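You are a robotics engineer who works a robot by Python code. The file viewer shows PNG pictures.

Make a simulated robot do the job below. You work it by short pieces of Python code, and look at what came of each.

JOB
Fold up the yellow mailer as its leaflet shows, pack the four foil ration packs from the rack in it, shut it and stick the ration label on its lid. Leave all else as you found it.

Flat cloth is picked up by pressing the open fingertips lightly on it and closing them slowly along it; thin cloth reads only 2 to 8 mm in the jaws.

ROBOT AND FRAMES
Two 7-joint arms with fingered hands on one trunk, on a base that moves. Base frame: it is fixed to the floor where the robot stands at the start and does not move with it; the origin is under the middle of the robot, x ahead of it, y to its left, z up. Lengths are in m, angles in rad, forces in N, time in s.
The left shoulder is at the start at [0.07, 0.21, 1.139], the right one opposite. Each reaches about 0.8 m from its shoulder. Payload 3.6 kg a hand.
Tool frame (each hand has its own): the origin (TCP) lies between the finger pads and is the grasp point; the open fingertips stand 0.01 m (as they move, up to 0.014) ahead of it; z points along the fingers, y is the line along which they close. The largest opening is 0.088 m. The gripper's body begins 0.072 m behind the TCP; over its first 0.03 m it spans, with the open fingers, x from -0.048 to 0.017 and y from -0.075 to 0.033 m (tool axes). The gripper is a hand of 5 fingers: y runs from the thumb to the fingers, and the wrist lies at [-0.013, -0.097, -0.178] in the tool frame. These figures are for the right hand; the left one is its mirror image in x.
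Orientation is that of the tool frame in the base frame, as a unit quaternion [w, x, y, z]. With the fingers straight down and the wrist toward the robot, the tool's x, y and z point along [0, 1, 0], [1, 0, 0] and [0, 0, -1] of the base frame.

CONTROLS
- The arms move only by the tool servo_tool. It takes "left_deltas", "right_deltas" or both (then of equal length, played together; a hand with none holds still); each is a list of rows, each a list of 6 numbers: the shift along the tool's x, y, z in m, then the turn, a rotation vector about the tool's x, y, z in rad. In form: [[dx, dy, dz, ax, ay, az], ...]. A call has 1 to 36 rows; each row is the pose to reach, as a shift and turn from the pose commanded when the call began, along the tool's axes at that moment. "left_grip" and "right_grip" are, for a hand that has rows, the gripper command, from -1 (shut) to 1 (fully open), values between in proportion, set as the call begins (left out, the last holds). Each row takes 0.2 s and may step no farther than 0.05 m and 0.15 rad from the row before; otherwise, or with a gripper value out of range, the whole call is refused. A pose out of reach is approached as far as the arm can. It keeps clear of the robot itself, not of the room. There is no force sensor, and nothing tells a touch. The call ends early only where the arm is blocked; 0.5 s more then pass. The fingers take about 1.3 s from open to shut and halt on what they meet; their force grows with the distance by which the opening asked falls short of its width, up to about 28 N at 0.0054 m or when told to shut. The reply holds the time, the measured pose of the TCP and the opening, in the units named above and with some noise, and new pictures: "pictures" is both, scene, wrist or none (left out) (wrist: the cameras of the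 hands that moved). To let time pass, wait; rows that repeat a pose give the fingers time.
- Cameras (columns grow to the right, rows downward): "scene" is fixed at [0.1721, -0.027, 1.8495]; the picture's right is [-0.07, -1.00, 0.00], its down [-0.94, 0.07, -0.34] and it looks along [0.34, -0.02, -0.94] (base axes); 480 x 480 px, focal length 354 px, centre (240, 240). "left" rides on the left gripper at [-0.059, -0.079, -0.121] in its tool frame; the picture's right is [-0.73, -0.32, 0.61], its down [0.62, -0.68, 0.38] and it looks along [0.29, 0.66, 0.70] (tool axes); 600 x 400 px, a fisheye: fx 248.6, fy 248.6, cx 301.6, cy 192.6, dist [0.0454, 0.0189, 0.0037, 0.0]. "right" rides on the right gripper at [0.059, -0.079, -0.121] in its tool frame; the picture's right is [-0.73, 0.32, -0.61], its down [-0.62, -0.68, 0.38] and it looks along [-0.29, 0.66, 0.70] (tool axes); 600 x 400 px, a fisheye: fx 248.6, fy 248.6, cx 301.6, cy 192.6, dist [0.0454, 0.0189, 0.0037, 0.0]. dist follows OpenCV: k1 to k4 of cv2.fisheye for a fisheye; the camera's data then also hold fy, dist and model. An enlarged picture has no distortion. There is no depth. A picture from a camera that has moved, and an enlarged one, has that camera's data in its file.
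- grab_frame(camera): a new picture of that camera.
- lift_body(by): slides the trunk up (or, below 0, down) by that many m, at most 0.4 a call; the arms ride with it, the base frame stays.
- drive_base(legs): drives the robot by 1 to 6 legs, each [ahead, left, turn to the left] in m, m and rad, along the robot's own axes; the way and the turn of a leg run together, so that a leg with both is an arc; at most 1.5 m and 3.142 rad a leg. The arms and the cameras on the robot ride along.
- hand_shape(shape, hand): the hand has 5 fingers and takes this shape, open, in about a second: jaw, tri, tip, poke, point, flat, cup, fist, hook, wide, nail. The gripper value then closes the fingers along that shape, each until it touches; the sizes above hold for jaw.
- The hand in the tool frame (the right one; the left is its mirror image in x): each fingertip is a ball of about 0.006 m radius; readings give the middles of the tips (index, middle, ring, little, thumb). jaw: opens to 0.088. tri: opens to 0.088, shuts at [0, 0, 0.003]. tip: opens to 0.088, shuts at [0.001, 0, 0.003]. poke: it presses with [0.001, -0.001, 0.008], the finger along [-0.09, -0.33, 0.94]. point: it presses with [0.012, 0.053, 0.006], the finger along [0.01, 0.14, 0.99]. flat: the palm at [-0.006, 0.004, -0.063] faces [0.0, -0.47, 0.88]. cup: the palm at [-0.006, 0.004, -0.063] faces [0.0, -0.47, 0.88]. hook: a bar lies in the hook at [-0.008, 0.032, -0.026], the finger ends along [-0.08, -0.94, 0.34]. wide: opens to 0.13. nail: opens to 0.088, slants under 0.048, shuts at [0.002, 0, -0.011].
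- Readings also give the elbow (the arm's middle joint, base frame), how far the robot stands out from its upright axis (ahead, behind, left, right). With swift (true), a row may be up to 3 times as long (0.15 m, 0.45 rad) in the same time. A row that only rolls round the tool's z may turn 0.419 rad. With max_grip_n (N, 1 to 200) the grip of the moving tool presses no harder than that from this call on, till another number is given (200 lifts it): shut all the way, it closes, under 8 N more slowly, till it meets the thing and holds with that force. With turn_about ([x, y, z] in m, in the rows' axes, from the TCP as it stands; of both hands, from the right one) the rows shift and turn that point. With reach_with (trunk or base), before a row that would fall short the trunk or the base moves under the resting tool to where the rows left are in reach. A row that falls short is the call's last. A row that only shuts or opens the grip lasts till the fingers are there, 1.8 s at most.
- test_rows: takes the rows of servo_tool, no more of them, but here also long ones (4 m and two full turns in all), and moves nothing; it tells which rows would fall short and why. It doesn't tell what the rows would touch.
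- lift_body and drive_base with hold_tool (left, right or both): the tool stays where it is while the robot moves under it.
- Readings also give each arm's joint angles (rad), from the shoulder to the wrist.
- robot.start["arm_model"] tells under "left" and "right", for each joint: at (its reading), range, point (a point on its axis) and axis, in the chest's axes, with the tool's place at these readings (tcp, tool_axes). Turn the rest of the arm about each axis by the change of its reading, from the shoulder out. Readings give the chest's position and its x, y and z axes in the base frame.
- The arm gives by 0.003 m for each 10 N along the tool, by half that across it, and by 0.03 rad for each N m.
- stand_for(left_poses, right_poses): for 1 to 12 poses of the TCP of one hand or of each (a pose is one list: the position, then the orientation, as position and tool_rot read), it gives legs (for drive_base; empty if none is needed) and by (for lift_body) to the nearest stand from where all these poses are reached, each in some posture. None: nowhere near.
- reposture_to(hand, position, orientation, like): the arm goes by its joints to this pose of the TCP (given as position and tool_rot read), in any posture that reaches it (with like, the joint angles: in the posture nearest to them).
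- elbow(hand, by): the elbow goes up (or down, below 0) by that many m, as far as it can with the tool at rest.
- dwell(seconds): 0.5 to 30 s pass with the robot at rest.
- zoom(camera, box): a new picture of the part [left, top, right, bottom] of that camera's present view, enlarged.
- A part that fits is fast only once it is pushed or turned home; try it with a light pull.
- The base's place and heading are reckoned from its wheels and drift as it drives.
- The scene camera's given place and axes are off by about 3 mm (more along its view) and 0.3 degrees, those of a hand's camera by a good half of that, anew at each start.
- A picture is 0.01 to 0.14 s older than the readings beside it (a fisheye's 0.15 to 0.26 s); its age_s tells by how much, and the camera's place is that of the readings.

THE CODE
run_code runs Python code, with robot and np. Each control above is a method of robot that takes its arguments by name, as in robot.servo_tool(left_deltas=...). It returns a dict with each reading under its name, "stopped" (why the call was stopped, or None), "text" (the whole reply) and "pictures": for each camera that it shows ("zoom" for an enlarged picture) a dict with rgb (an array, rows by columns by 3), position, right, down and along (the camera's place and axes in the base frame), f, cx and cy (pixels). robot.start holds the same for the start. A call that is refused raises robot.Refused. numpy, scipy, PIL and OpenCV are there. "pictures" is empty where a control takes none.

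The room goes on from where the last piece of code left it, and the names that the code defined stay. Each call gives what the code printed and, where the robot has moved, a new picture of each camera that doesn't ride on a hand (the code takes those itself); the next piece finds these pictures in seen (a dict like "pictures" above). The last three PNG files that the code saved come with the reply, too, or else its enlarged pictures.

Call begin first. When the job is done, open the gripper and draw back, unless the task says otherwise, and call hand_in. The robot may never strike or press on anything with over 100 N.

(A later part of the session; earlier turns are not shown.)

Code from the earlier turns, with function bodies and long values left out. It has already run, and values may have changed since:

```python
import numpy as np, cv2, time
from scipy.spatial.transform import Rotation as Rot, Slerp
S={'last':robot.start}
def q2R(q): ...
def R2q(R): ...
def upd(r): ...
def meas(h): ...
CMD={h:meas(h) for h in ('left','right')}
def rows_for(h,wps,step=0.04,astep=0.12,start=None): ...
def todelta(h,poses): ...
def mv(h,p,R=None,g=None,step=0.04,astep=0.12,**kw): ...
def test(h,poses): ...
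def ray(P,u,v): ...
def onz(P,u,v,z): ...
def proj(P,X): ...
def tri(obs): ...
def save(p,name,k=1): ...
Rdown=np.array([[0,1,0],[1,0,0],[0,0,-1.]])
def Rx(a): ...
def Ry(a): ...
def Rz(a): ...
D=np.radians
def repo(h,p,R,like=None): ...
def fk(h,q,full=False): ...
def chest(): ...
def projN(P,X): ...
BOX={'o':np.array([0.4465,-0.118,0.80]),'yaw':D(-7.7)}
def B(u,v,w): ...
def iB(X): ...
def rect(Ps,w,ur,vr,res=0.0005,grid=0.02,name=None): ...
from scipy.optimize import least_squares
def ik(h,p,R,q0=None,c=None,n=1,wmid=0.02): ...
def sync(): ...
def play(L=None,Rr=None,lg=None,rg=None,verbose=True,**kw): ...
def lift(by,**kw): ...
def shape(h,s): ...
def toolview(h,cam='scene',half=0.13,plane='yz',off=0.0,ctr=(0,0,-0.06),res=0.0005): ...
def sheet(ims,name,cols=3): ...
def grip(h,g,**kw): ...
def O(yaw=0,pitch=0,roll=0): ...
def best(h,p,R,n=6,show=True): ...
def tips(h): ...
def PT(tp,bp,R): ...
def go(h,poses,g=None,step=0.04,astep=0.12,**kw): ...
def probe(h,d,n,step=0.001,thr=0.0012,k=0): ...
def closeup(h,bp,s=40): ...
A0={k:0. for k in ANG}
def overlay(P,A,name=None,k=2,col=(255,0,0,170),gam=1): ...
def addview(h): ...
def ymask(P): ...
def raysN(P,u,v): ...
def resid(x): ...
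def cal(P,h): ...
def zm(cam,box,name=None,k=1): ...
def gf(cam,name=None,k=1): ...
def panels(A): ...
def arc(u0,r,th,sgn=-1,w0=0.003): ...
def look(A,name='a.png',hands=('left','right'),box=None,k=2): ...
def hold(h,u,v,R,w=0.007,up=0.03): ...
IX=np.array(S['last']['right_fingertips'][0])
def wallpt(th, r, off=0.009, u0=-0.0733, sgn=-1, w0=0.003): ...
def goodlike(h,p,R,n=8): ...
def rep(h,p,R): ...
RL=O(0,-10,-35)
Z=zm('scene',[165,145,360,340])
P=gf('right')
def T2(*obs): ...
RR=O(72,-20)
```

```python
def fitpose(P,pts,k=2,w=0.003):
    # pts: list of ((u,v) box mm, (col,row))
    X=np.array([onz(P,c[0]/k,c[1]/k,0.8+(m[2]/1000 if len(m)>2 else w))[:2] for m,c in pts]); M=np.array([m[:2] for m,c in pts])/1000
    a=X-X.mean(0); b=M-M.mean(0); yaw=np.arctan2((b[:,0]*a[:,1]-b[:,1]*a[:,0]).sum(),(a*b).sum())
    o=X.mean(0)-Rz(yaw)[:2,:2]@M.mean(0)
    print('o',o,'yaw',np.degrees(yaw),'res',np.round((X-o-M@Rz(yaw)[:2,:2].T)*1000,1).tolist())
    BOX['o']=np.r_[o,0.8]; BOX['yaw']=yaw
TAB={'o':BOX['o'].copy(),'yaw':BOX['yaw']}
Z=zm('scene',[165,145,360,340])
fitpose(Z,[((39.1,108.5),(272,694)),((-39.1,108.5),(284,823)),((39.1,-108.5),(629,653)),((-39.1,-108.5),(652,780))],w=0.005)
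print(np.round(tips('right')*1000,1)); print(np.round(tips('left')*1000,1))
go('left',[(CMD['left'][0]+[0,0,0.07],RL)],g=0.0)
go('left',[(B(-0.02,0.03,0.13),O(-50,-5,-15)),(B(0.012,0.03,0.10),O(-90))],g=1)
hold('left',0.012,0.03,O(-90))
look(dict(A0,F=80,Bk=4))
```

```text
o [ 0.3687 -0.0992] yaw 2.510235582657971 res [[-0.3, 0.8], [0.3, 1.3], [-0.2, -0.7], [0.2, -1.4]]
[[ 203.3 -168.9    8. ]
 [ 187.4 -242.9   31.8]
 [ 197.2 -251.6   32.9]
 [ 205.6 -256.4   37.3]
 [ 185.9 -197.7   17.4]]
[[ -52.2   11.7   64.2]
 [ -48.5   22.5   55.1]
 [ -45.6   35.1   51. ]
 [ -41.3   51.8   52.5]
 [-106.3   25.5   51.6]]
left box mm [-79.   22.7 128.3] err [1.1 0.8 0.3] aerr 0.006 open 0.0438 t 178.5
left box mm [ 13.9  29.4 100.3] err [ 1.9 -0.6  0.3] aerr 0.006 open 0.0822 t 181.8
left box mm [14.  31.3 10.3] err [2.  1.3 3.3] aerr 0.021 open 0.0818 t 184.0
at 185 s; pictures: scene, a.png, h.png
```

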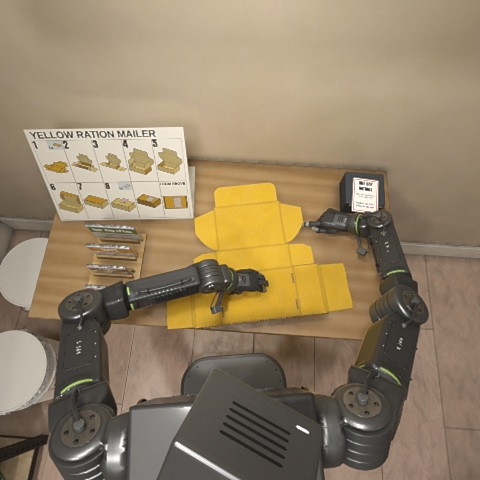

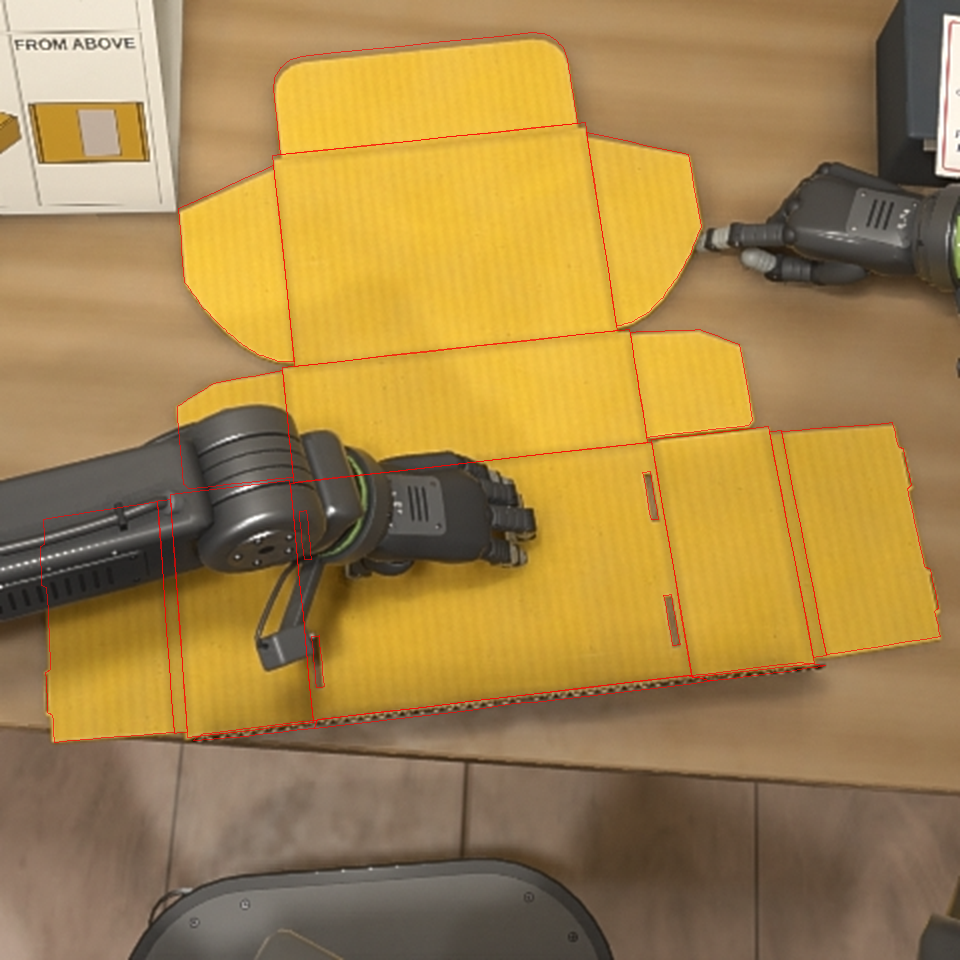

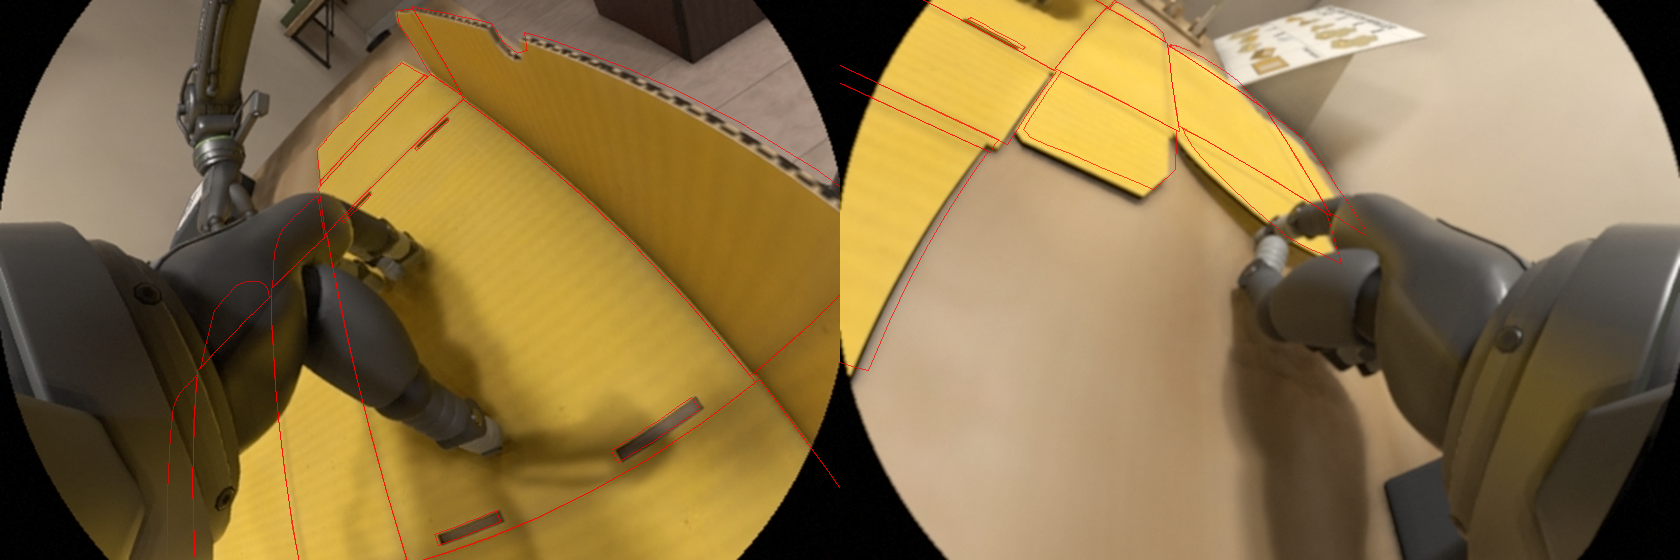

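```python
IX=np.array([0.012,0.053,0.001])
def bk(th,r,off=0.009): return wallpt(th,r,off,u0=0.0733,sgn=1)
ps=[]
for th,v,pit,yaw in ((7,-0.163,-20,62),(11,-0.160,-25,62),(16,-0.155,-33,64),(22,-0.148,-42,66),(28,-0.140,-48,68),(34,-0.132,-50,70)):
    u,w=bk(th,0.134); ps.append(PT(IX,(u,v,w),O(yaw,pit)))
test('right',rows_for('right',ps))
go('right',ps); print(np.round(tips('right')*1000,1),S['last']['right_joint angles'])
robot.dwell(seconds=0.5)
look(dict(A0,F=81,Bk=34))
```

```text
right hand would fall short: row 5, 6, 7, 8 (row 5: joint 6 at its end (1 is at the shoulder); short by 0.005 m and 0.07 rad; the last pose is in reach with the trunk moved by -0.15 m; with reach_with the robot looks for a place from which the rows are in reach)
right fingertips at the last pose, as now bent (base frame): [[0.563, -0.224, 0.869], [0.56, -0.3, 0.856], [0.571, -0.308, 0.857], [0.58, -0.314, 0.859], [0.551, -0.255, 0.863]]
!!! STOPPED None ['right hand out of reach, approached as far as the arm can: row 5 (row 5: joint 6 at its end (1 is at the shoulder); short by 0.005 m and 0.07 rad)']
right box mm [ 195.4 -200.7    3.3] err [0. 0. 0.] aerr 0.000 open 0.0806 t 186.3
[[ 204.2 -157.    31.7]
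 [ 189.2 -233.1   41.2]
 [ 199.2 -241.7   41.5]
 [ 207.3 -247.1   45.8]
 [ 187.3 -186.    36.3]] [0.852, 0.522, -0.852, 0.255, -0.744, 1.375, 1.091]
at 190 s; pictures: scene, a.png, h.png
```

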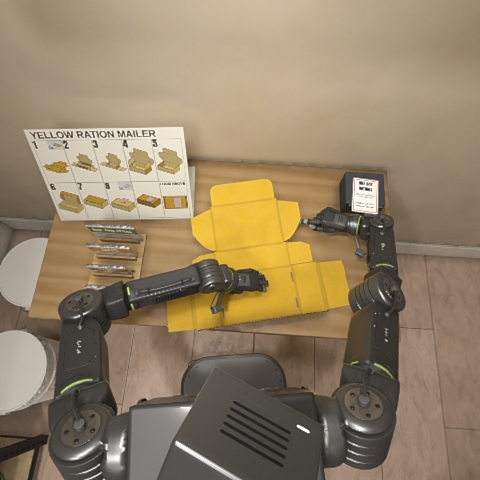

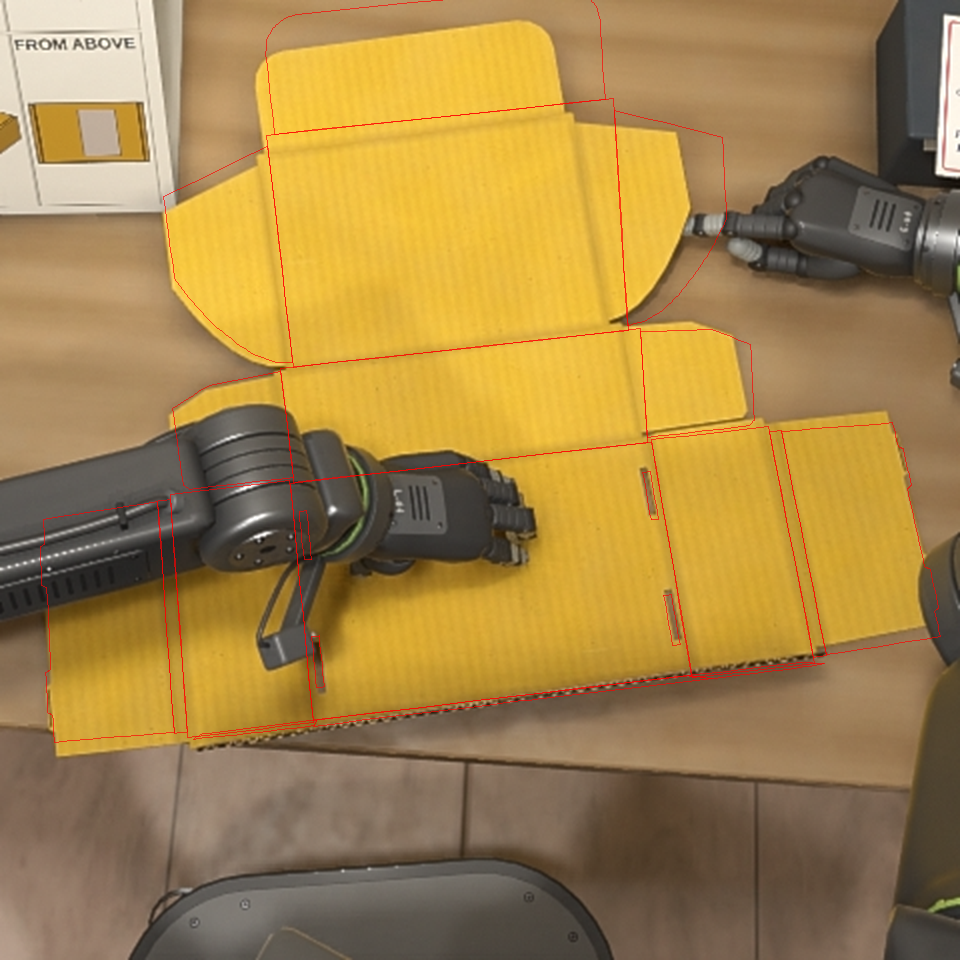

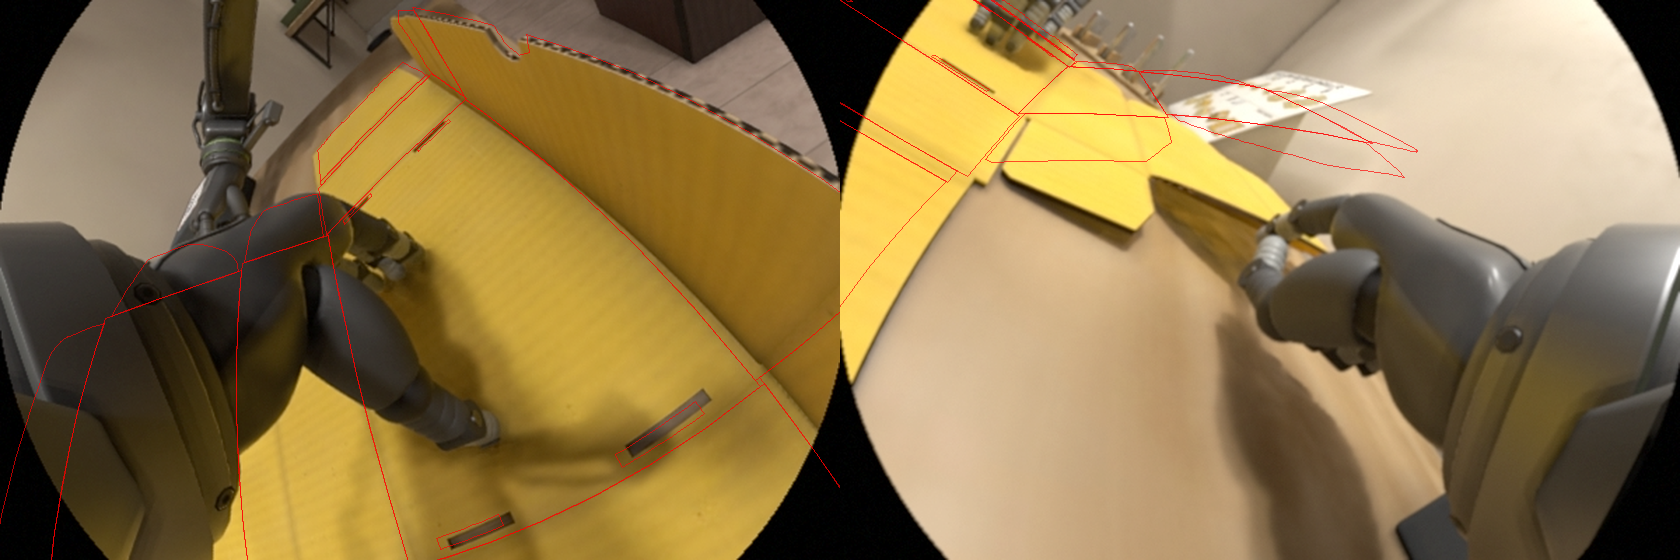

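```python
grip('left',1,max_grip_n=200)
def lift(by,**kw):
    keep={h:CMD[h] for h in CMD}
    r=upd(robot.lift_body(by=by,**kw)); ht=kw.get('hold_tool')
    for h in CMD: CMD[h]=keep[h] if ht in (h,'both') else meas(h)
    print(r['chest position'],r['stopped'],[np.round((meas(h)[0]-keep[h][0])*1000,1) for h in CMD]); return r
lift(-0.1,hold_tool='both')
print(S['last']['right_joint angles'],S['last']['left_joint angles'],S['last']['right_elbow'])
def okrows(**kw):
    a={h+'_deltas':todelta(h,rows if len(rows)<=36 else [rows[int(i)] for i in np.linspace(0,len(rows)-1,36)]) for h,rows in kw.items()}
    t=robot.test_rows(**a)['text']; ok='fall short' not in t
    if not ok: print('NOT RUN:',[l for l in t.split('\n') if 'short' in l])
    return ok
def go(h,poses,g=None,step=0.04,astep=0.12,chk=True,**kw):
    rows=rows_for(h,poses,step,astep)
    if chk and not okrows(**{h:rows}): raise RuntimeError('unreachable')
    r=play(L=rows,lg=g,**kw) if h=='left' else play(Rr=rows,rg=g,**kw)
    if not S['ok']: raise RuntimeError('stopped')
    return r
BOX['yaw']+=D(1.5)
ps=[]
for th,v,pit,yaw in ((18,-0.160,-40,58),(24,-0.159,-48,56),(30,-0.157,-55,56)):
    u,w=bk(th,0.131); ps.append(PT(IX,(u,v,w),O(yaw,pit)))
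print(np.round(tips('right')*1000,1))
okrows(right=rows_for('right',ps))
```

```text
left box mm [14.2 29.5 11.6] err [ 2.2 -0.5  4.6] aerr 0.021 open 0.079 t 192.2
[0.0034, -0.0009, 1.1224] None [array([ 1.8, -0.4,  4.9]), array([-0.1,  0.9, -0.6])]
[0.749, 0.869, -0.841, 1.005, -0.726, 1.121, 1.484] [1.068, 0.454, -1.459, 1.941, 1.161, -0.955, -0.093] [0.2299, -0.4307, 0.9796]
[[ 199.1 -160.6   31. ]
 [ 183.1 -236.9   40.8]
 [ 192.9 -245.8   41.1]
 [ 200.8 -251.4   45.3]
 [ 182.4 -189.8   35.7]]
at 196 s; pictures: scene
```

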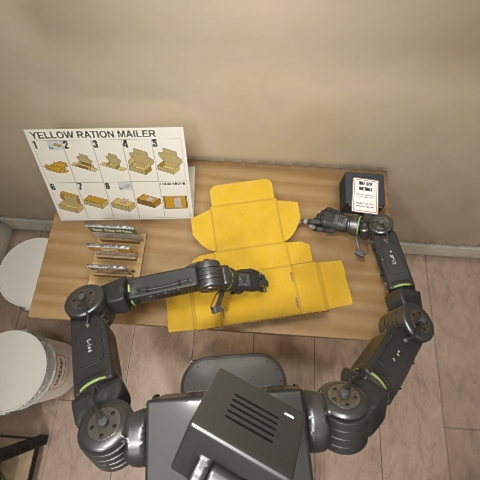

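```python
go('right',ps); print(np.round(tips('right')*1000,1),S['last']['right_joint angles'],S['last']['left_fingertips'])
robot.dwell(seconds=0.5)
look(dict(A0,F=81,Bk=18,WR=25))
```

```text
right box mm [ 182.  -188.3   18.5] err [-1.7  1.2  0.6] aerr 0.006 open 0.0 t 200.0
[[ 188.3 -157.5   61.9]
 [ 164.8 -229.4   41.9]
 [ 173.7 -239.1   41. ]
 [ 180.1 -246.8   44.5]
 [ 168.7 -183.3   52.7]] [0.499, 0.81, -0.597, 1.042, -0.421, 1.114, 1.241] [[-0.0045, 0.0492, 0.0007], [0.0093, 0.0494, 0.0042], [0.0225, 0.0498, 0.0001], [0.036, 0.0474, -0.0154], [-0.0015, -0.0475, 0.0007]]
at 204 s; pictures: scene, a.png, h.png
```

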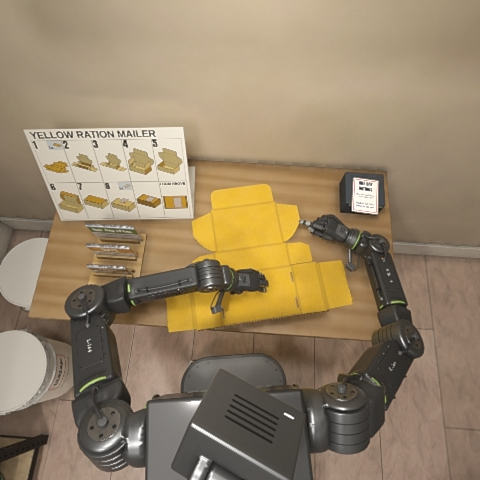

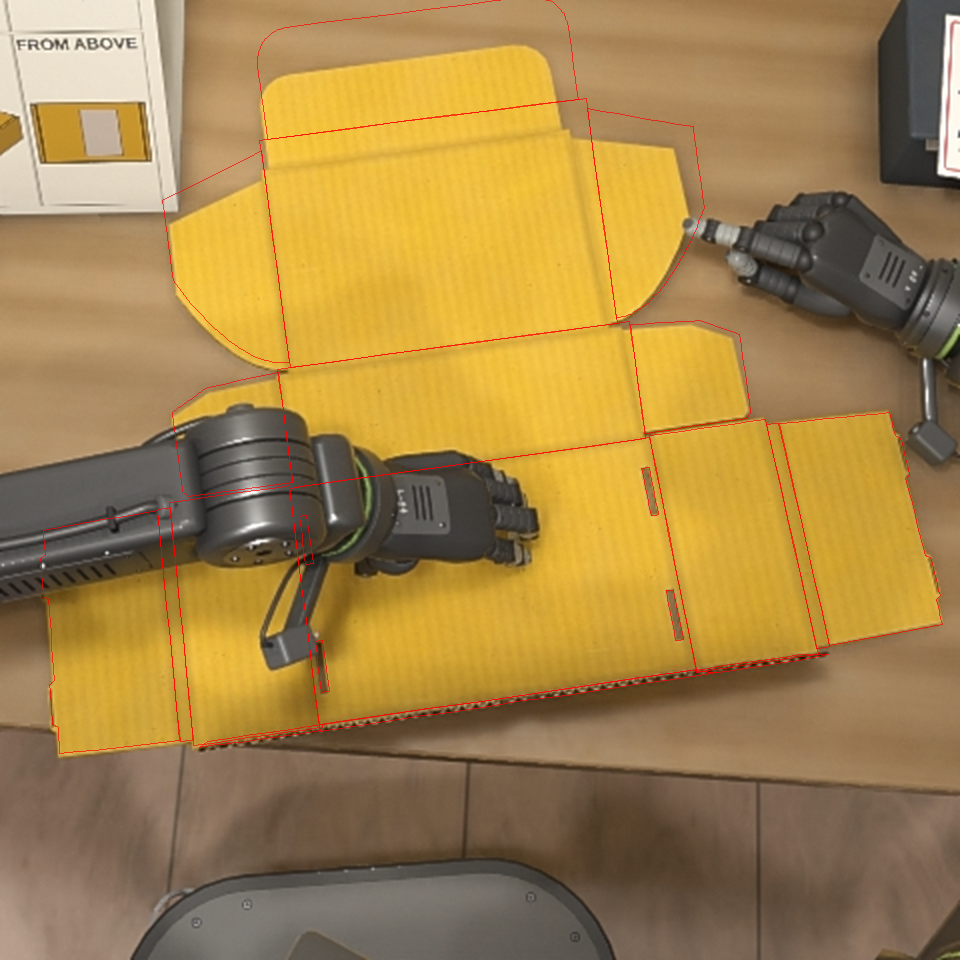

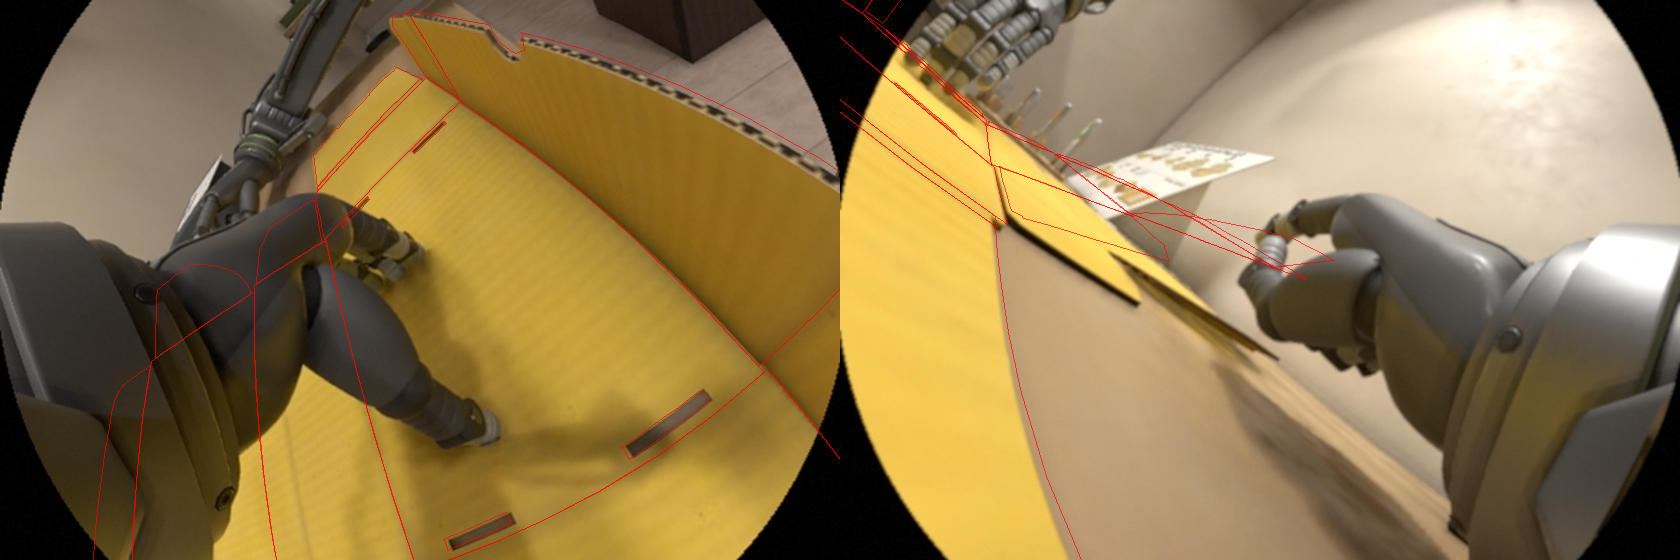

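```python
go('right',[PT(IX,(0.14,-0.26,0.09),O(56,-35))])
go('left',[(B(0.012,0.03,0.13),O(-90))])
cur=dict(BOX)
def Bn(o,yaw,u,v,w): return np.r_[o[:2],0.8]+Rz(yaw)@np.array([u,v,w])
# target place of the blank (flat): centre and yaw
NEW={'o':np.array([0.385,-0.105,0.8]),'yaw':D(-7)}
def pinch_pose(o,yaw,slope,roll=-35):
    # blank tilted about its far edge
    Rt=Ry(D(slope)); far=np.array([0.361,0,0])
    pl=far+Rt@(np.array([-0.083,0.02,0.057])-far)
    return Bn(o,yaw,*pl), Rz(yaw)@Rt@Rdown@Rx(D(-10))@Ry(D(roll))
for roll in (-25,-38):
  pp=pinch_pose(BOX['o'],BOX['yaw'],0,roll)
  ps=[(B(-0.03,0.03,0.14),O(-50,-5,-15)),(pp[0]+[-0.008,0,0.07],pp[1]),pp,pinch_pose(NEW['o'],NEW['yaw'],10,roll),pinch_pose(NEW['o'],NEW['yaw'],20,roll)]
  print(roll,okrows(left=rows_for('left',ps)),ps[-1][0])
```

```text
right box mm [ 127.  -302.8   61.2] err [1.6 0.4 0.8] aerr 0.004 open 0.0 t 207.2
left box mm [ 10.7  31.4 128.7] err [-1.3  1.4 -1.3] aerr 0.006 open 0.0814 t 209.3
NOT RUN: ['left hand would fall short: row 11, 12, 13, 14, 15, 16, 17, 18 (row 11: joint 4, 6 at its end (1 is at the shoulder); short by 0.006 m and 0.07 rad; another posture of the arm reaches the last pose; with reach_with the robot looks for a place from which the rows are in reach)']
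-25 False [ 0.351  -0.0807  1.0054]
NOT RUN: ['left hand would fall short: row 11, 12, 13, 14, 15, 16, 17, 18, 19, 20 (row 11: joint 4 at its end (1 is at the shoulder); short by 0.009 m and 0.122 rad; another posture of the arm reaches the last pose; with reach_with the robot looks for a place from which the rows are in reach)']
-38 False [ 0.351  -0.0807  1.0054]
at 210 s; pictures: scene
```

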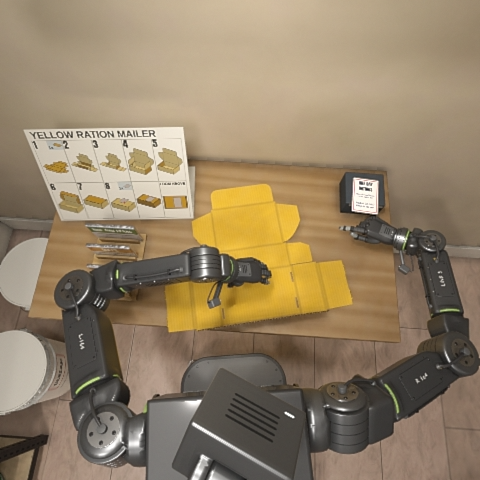

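```python
def marg(h,p,R,cz,n=3):
    b=[x for x in ik(h,p,R,c=[0.002,0,cz],n=n,q0={'left':[0.6,0.8,-1.1,1.7,0.6,-0.6,0.3],'right':[0.5,1.0,-1.0,1.5,-0.3,0.5,1.1]}[h]) if x[0]<0.01]
    return round(float(max(x[1] for x in b)),2) if b else None
def On(yaw0,yaw,pitch,roll=0): return Rz(yaw0)@Rz(D(yaw))@Rdown@Rx(D(pitch))@Ry(D(roll))
for cz in (1.15,1.2,1.25,1.3):
    out=[marg('left',*pinch_pose(BOX['o'],BOX['yaw'],0,-35),cz),marg('left',*pinch_pose(NEW['o'],NEW['yaw'],20,-35),cz),marg('left',*pinch_pose(NEW['o'],NEW['yaw'],0,-35),cz)]
    for yaw,pit in ((60,-40),(75,-40),(75,-30)):
        R=On(NEW['yaw'],yaw,pit); out.append(marg('right',Bn(NEW['o'],NEW['yaw'],0.17,-0.085,0.035)-R@IX,R,cz))
    print(cz,out)
print(S['last']['left_fingertips'])
```

```text
1.15 [0.12, 0.16, 0.11, 0.8, 0.41, 0.53]
1.2 [0.25, 0.17, 0.24, 0.72, 0.31, 0.48]
1.25 [0.4, 0.21, 0.39, 0.6, 0.09, 0.39]
1.3 [0.58, 0.28, 0.56, 0.41, None, None]
[[-0.0045, 0.0492, 0.0007], [0.0089, 0.0505, 0.0039], [0.0225, 0.0498, 0.0001], [0.036, 0.0474, -0.0154], [-0.0007, -0.0491, 0.0001]]
at 210 s; pictures: none, as the robot has not moved
```

```python
lift(0.1,hold_tool='both')
go('right',[PT(IX,(0.14,-0.32,0.12),O(50,-30))])
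pp=pinch_pose(BOX['o'],BOX['yaw'],0,-35)
go('left',[(B(-0.03,0.03,0.14),O(-50,-5,-15)),(pp[0]+[-0.008,0,0.07],pp[1])],g=0.2)
go('left',[pp],step=0.02)
grip('left',-1,max_grip_n=200); print(np.round(tips('left')*1000,1))
mid=(BOX['o']+NEW['o'])/2
go('left',[pinch_pose(BOX['o'],BOX['yaw'],3),pinch_pose(NEW['o'],NEW['yaw'],6),pinch_pose(NEW['o'],NEW['yaw'],20)],step=0.012,astep=0.04)
robot.dwell(seconds=0.5)
Z=zm('scene',[165,145,360,340],'a.png',2); P=gf('right','b.png',2)
```

```text
[0.0031, -0.0022, 1.2228] None [array([-1.4,  1.5, -1.1]), array([1.2, 0.4, 0.5])]
right box mm [ 120.1 -362.3   94.5] err [0.7 0.9 0.1] aerr 0.004 open 0.0 t 216.6
NOT RUN: ["left hand would fall short: row 15 (row 15: the arm would meet the robot's body; short by 0.01 m and 0.14 rad; the last pose is in reach with the trunk moved by 0.05 m; with reach_with the robot looks for a place from which the rows are in reach)"]
Traceback (most recent call last):
  File "code42", line 5, in <module>
    go('left',[(B(-0.03,0.03,0.14),O(-50,-5,-15)),(pp[0]+[-0.008,0,0.07],pp[1])],g=0.2)
    ~~^^^^^^^^^^^^^^^^^^^^^^^^^^^^^^^^^^^^^^^^^^^^^^^^^^^^^^^^^^^^^^^^^^^^^^^^^^^^^^^^^
  File "code38", line 17, in go
    if chk and not okrows(**{h:rows}): raise RuntimeError('unreachable')
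                                       ^^^^^^^^^^^^^^^^^^^^^^^^^^^^^^^^^
RuntimeError: unreachable
at 217 s; pictures: scene
```

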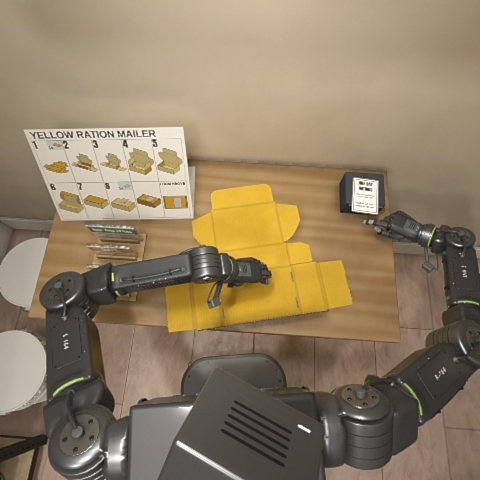

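```python
go('right',[PT(IX,(0.08,-0.30,0.14),O(45,-25))])
lift(0.06,hold_tool='both')
go('left',[(B(-0.03,0.03,0.14),O(-50,-5,-15)),(pp[0]+[-0.004,0,0.05],pp[1])],g=0.2)
go('left',[pp],step=0.02)
grip('left',-1,max_grip_n=200); print(np.round(tips('left')*1000,1))
go('left',[pinch_pose(BOX['o'],BOX['yaw'],3),pinch_pose(NEW['o'],NEW['yaw'],6),pinch_pose(NEW['o'],NEW['yaw'],20)],step=0.012,astep=0.04)
robot.dwell(seconds=0.5)
Z=zm('scene',[165,145,360,340],'a.png',2); P=gf('right','b.png',2)
```

```text
right box mm [  55.7 -344.7  117.6] err [ 1.5 -1.9 -0.9] aerr 0.007 open 0.0 t 220.8
[0.0028, -0.0018, 1.2804] None [array([-1.4,  1.9,  0.3]), array([ 1.4, -0.2, -0.5])]
left box mm [-88.1  21.5 106.8] err [-1.1  1.2 -0.2] aerr 0.007 open 0.0527 t 227.2
left box mm [-84.2  20.4  56.8] err [-1.2  0.4 -0.2] aerr 0.005 open 0.0527 t 228.4
left box mm [-84.3  20.3  56.6] err [-1.3  0.3 -0.4] aerr 0.003 open 0.0 t 230.9
[[-83.   14.8  58.5]
 [-81.   26.2  49.4]
 [-80.7  39.1  42.7]
 [-81.3  55.8  43.7]
 [-91.7  18.5  53.3]]
left box mm [-17.5  20.6 205.2] err [-1.   0.8 -0.2] aerr 0.006 open 0.0 t 235.1
at 236 s; pictures: scene, a.png, b.png
```

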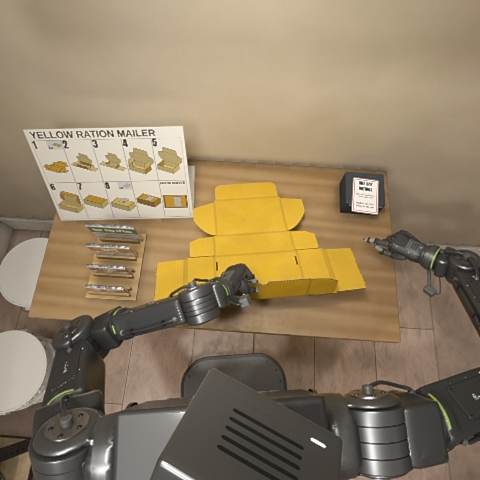

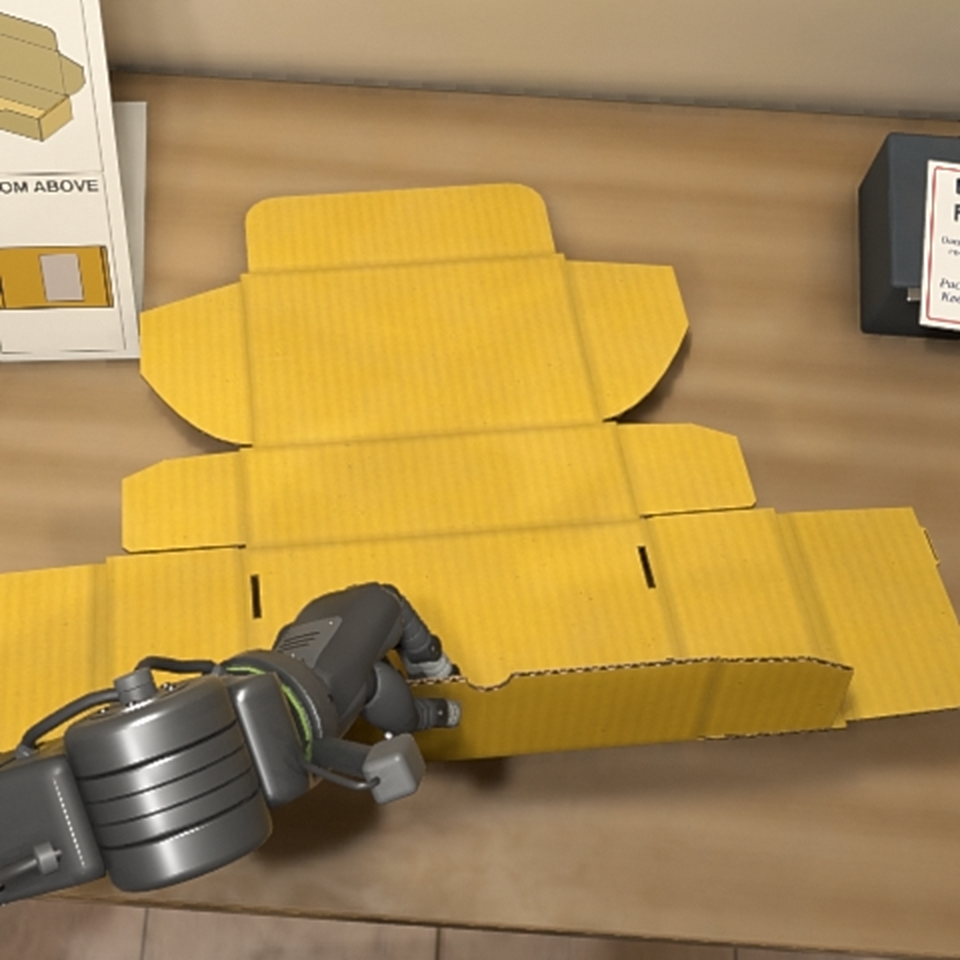

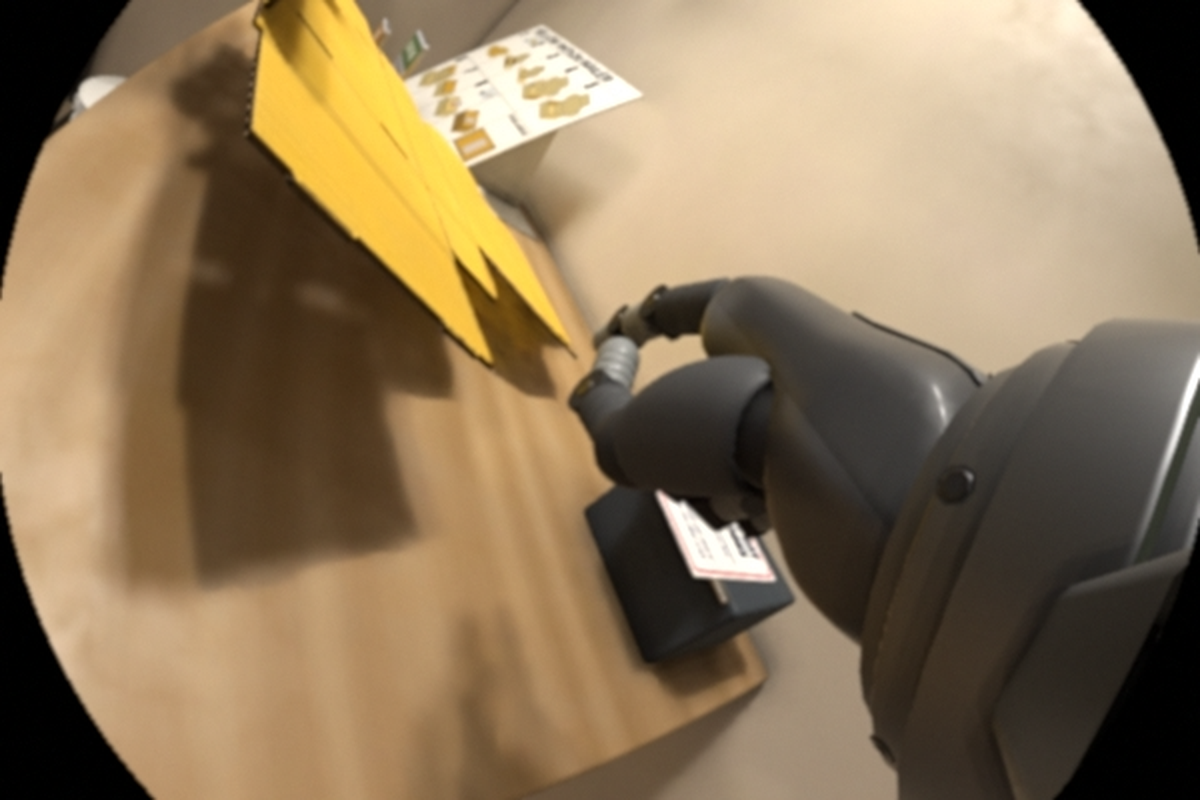

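```python
def fitfull(obs,A,free,pose=None,freepose=(0,1,2,3,4,5),k=2):
    # obs: (P,panel,vertex,col,row); pose: offset in BOX frame (m, rotvec)
    p0=np.zeros(6) if pose is None else np.array(pose,float); fp=list(freepose)
    def unpack(x):
        p=p0.copy(); p[fp]=x[:len(fp)]; AA=dict(A); AA.update({n:np.degrees(v) for n,v in zip(free,x[len(fp):])}); return p,AA
    def f(x):
        p,AA=unpack(x); pl=panels(AA); R=Rot.from_rotvec(p[3:]).as_matrix(); out=[]
        for P,n,i,c,r in obs: out+=list(proj(P,B(*(p[:3]+R@pl[n][i])))-np.array([c,r])/k)
        return np.r_[out,0.5*(x[len(fp):]-np.radians([A[n] for n in free]))]
    s=least_squares(f,np.r_[p0[fp],np.radians([A[n] for n in free])],loss='soft_l1')
    p,AA=unpack(s.x); print('pose',np.round(p[:3]*1000,1),np.round(np.degrees(p[3:]),1),{n:round(float(AA[n]),1) for n in free},'res',np.round(np.linalg.norm(s.fun[:2*len(obs)].reshape(-1,2),axis=1),1))
    return p,AA
obs=[(Z,'Lid',1,563,254),(Z,'Lid',2,242,275),(Z,'WR',7,672,266),(Z,'WR',6,689,327),(Z,'BR',3,737,436),(Z,'BR',4,692,424),(Z,'BR',2,756,503),(Z,'BL',3,122,480),(Z,'BL',4,163,460),(Z,'BL',2,123,547),(Z,'IR',10,913,508),(Z,'SR',2,774,509),(Z,'SL',2,107,557),(Z,'FR',3,852,668),(P,'IR',10,493,366),(P,'IR',1,250,130),(Z,'WL',7,140,314),(Z,'WL',6,140,373)]
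p,AA=fitfull(obs,dict(A0,F=80,WR=15),['Bk','Lid','WR','F','SR'],pose=[0.02,0,0.12,0,0.35,0])
pl=panels(AA); Rp=Rot.from_rotvec(p[3:]).as_matrix()
for n in ('WR','BR','Lid','IR'): print(n,np.round((p[:3]+pl[n]@Rp.T)*1000).tolist())
print('dispenser corner',np.round(iB(onz(Z,862/2,332/2,0.8))*1000),'leaflet',np.round(iB(onz(Z,139/2,357/2,0.8))*1000))
```

```text
pose [ 28.5   0.5 124.6] [ 2.8 21.9 -2.7] {'Bk': 2.5, 'Lid': 0.3, 'WR': 10.4, 'F': 87.1, 'SR': 0.3} res [0.1 0.7 0.9 0.9 0.7 0.4 0.2 0.7 0.7 0.6 0.9 0.4 0.4 0.5 0.1 0.4 0.1 0.6]
WR [[165.0, -110.0, 70.0], [166.0, -119.0, 71.0], [172.0, -131.0, 71.0], [180.0, -143.0, 69.0], [191.0, -154.0, 67.0], [205.0, -165.0, 63.0], [223.0, -176.0, 58.0], [270.0, -178.0, 42.0], [292.0, -115.0, 26.0]]
BR [[95.0, -115.0, 94.0], [91.0, -180.0, 92.0], [94.0, -183.0, 91.0], [141.0, -185.0, 74.0], [154.0, -162.0, 71.0], [160.0, -117.0, 71.0]]
Lid [[162.0, -109.0, 71.0], [299.0, -115.0, 23.0], [310.0, 93.0, 31.0], [174.0, 99.0, 79.0]]
IR [[-47.0, -195.0, 147.0], [-48.0, -266.0, 143.0], [-33.0, -267.0, 137.0], [-32.0, -270.0, 136.0], [-10.0, -270.0, 127.0], [-8.0, -268.0, 127.0], [38.0, -269.0, 108.0], [40.0, -272.0, 107.0], [62.0, -273.0, 99.0], [64.0, -270.0, 98.0], [78.0, -271.0, 92.0], [85.0, -200.0, 94.0]]
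dispenser corner [ 227. -303.    0.] leaflet [276. 166.   0.]
at 236 s; pictures: none, as the robot has not moved
```

```python
o1=B(0.003,0.0,0); y1=BOX['yaw']+D(-2.7)
ps=[(pinch_pose(o1,y1,s)[0],pinch_pose(o1,D(-4),s)[1]) for s in (15,10,5,0)]
go('left',ps,step=0.015)
grip('left',0.1)
go('left',[(CMD['left'][0]+[-0.004,0,0.05],CMD['left'][1])])
BOX['o']=o1; BOX['yaw']=y1
go('left',[(B(-0.03,0.03,0.14),O(-50,-5,-15)),(B(0.02,0.03,0.13),O(-85))],g=1)
look(dict(A0,F=80,WR=10),hands=None)
```

```text
left box mm [-80.6  24.3  57.4] err [-1.7  0.5  0.4] aerr 0.002 open 0.0 t 239.4
left box mm [-79.2  23.7  54.5] err [-0.2 -0.2 -2.5] aerr 0.004 open 0.047 t 241.0
left box mm [-85.4  24.7 105.6] err [-2.5  0.5 -1.4] aerr 0.004 open 0.047 t 242.0
left box mm [ 19.   30.4 130. ] err [-1.   0.4  0. ] aerr 0.007 open 0.0876 t 245.9
at 246 s; pictures: scene, a.png
```

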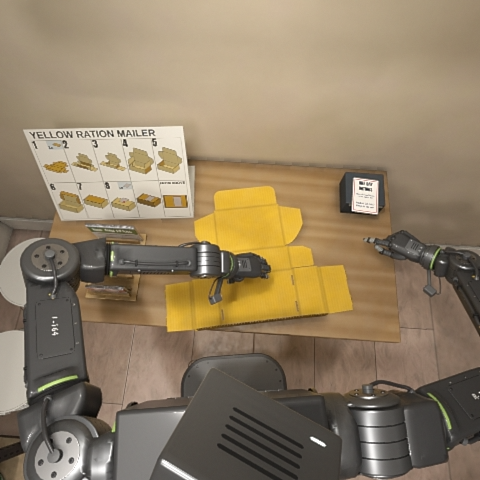

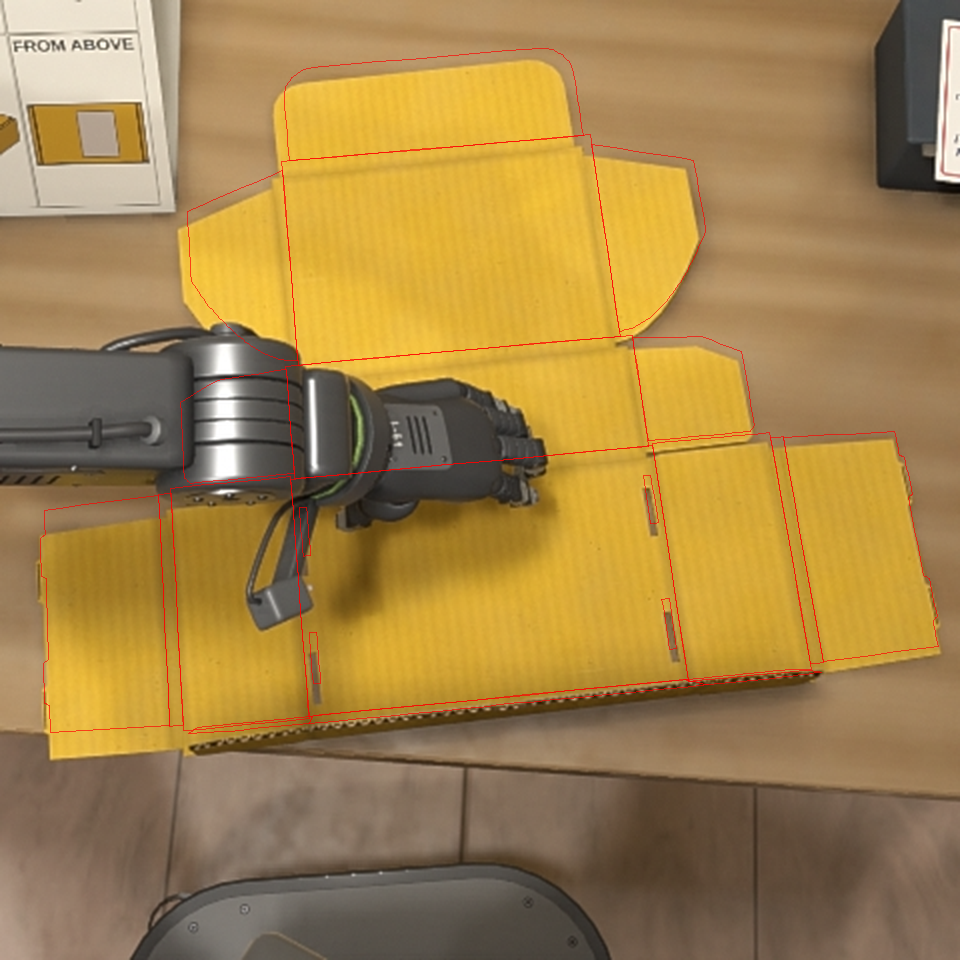

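```python
fitpose(S['Z'],[((68,269.3),(40,535)),((-68,269.3),(51,759)),((68,-269.3),(897,440)),((-68,-269.3),(939,653)),((39.1,-108.5),(652,511)),((-39.1,-108.5),(672,636))])
def drag(h,o,yaw,**kw):
    p,R=CMD[h]; pl=iB(p); Rl=Rz(BOX['yaw']).T@R
    BOX['o']=np.r_[o[:2],0.8]; BOX['yaw']=yaw
    go(h,[(B(*pl),Rz(yaw)@Rl)],step=0.008,astep=0.025,**kw)
hold('left',0.05,0.02,O(-80),w=0.0095)
drag('left',[0.382,-0.115],D(-8))
go('left',[(CMD['left'][0]+[0,0,0.12],CMD['left'][1])])
look(dict(A0,F=84,WR=10),hands=None)
```

```text
o [ 0.3617 -0.0988] yaw 2.411650447660097 res [[-0.3, 1.4], [-0.4, 0.9], [-0.7, -2.2], [0.6, 1.1], [0.4, -1.0], [0.4, -0.3]]
left box mm [47.5 21.2 11.5] err [-2.5  1.2  2. ] aerr 0.013 open 0.0863 t 248.0
left box mm [47.8 19.6 11.3] err [-2.2 -0.4  1.8] aerr 0.018 open 0.0817 t 250.2
left box mm [ 47.2  22.6 130. ] err [-2.8  2.6  0.5] aerr 0.005 open 0.0816 t 252.4
at 253 s; pictures: scene, a.png
```

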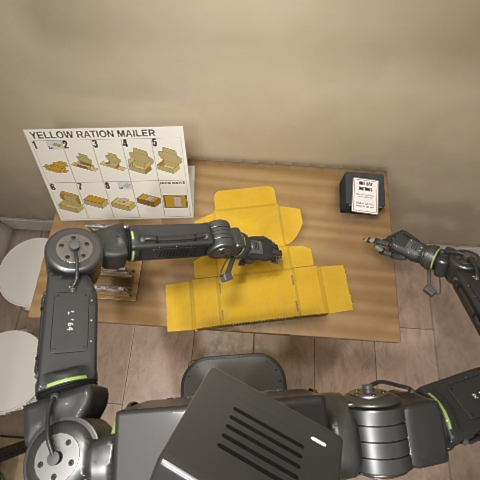

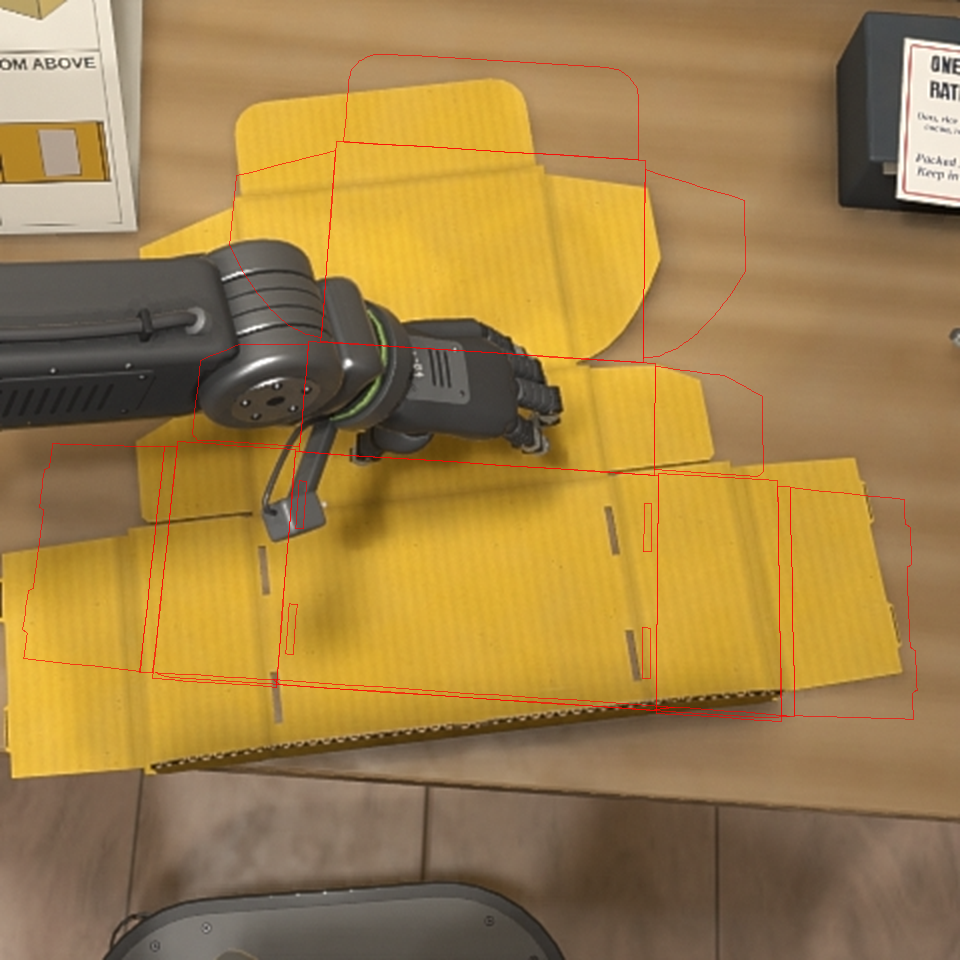

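```python
BOX['o']=np.array([0.3617,-0.0988,0.8]); BOX['yaw']=D(2.41)
shape('left','poke')
PK=np.array(S['last']['left_fingertips'][0])
R=O(-55,0)
go('left',[PT(PK,(-0.09,0.232,0.12),R),PT(PK,(-0.088,0.232,0.02),R)])
go('left',[PT(PK,(-0.085,0.232,0.0075),R),PT(PK,(-0.02,0.252,0.0075),R)],step=0.008)
go('left',[PT(PK,(-0.035,0.25,0.02),R),PT(PK,(-0.09,0.25,0.13),R)])
BOX['o']=np.array([0.380,-0.088,0.8]); BOX['yaw']=D(-7)
look(dict(A0,F=84,WR=10),hands=None)
```

```text
left poke [[-0.0022, 0.0028, 0.0029], [0.0083, -0.0032, -0.0349], [0.0205, -0.0063, -0.0434], [0.0328, -0.0076, -0.0471], [-0.0088, 0.0015, -0.032]] 0.0 None
NOT RUN: ['left hand would fall short: row 8 (row 8: joint 4 at its end (1 is at the shoulder); short by 0.021 m and 0.035 rad; another posture of the arm reaches the last pose; with reach_with the robot looks for a place from which the rows are in reach)']
Traceback (most recent call last):
  File "code47", line 6, in <module>
    go('left',[PT(PK,(-0.09,0.232,0.12),R),PT(PK,(-0.088,0.232,0.02),R)])
    ~~^^^^^^^^^^^^^^^^^^^^^^^^^^^^^^^^^^^^^^^^^^^^^^^^^^^^^^^^^^^^^^^^^^^
  File "code38", line 17, in go
    if chk and not okrows(**{h:rows}): raise RuntimeError('unreachable')
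                                       ^^^^^^^^^^^^^^^^^^^^^^^^^^^^^^^^^
RuntimeError: unreachable
at 257 s; pictures: scene
```

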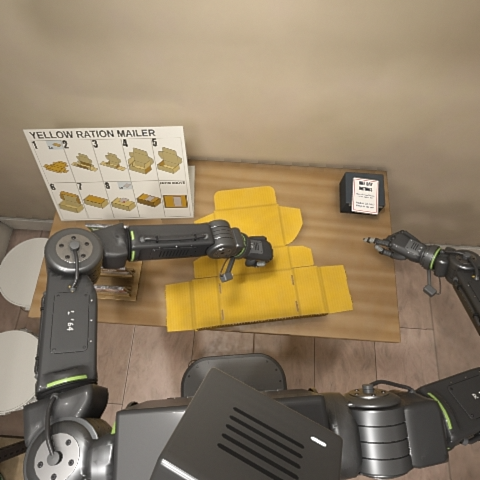

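```python
R=O(-75,0)
go('left',[PT(PK,(0.0,0.24,0.12),R),PT(PK,(-0.02,0.24,0.05),R),PT(PK,(-0.088,0.232,0.03),R)])
go('left',[PT(PK,(-0.085,0.232,0.0075),R),PT(PK,(-0.02,0.252,0.0075),R)],step=0.008)
go('left',[PT(PK,(-0.032,0.25,0.02),R),PT(PK,(-0.02,0.25,0.1),R)])
BOX['o']=np.array([0.380,-0.088,0.8]); BOX['yaw']=D(-7)
look(dict(A0,F=84,WR=10),hands=None)
```

```text
left box mm [-90.4 234.9  29.9] err [-3.8 -0.4 -3. ] aerr 0.006 open 0.0 t 259.8
left box mm [-19.  254.7   8.1] err [-0.4 -0.5 -2.3] aerr 0.007 open 0.0 t 262.7
left box mm [-21.  256.4  99.7] err [-2.4  3.1 -3.2] aerr 0.006 open 0.0 t 264.3
at 264 s; pictures: scene, a.png
```

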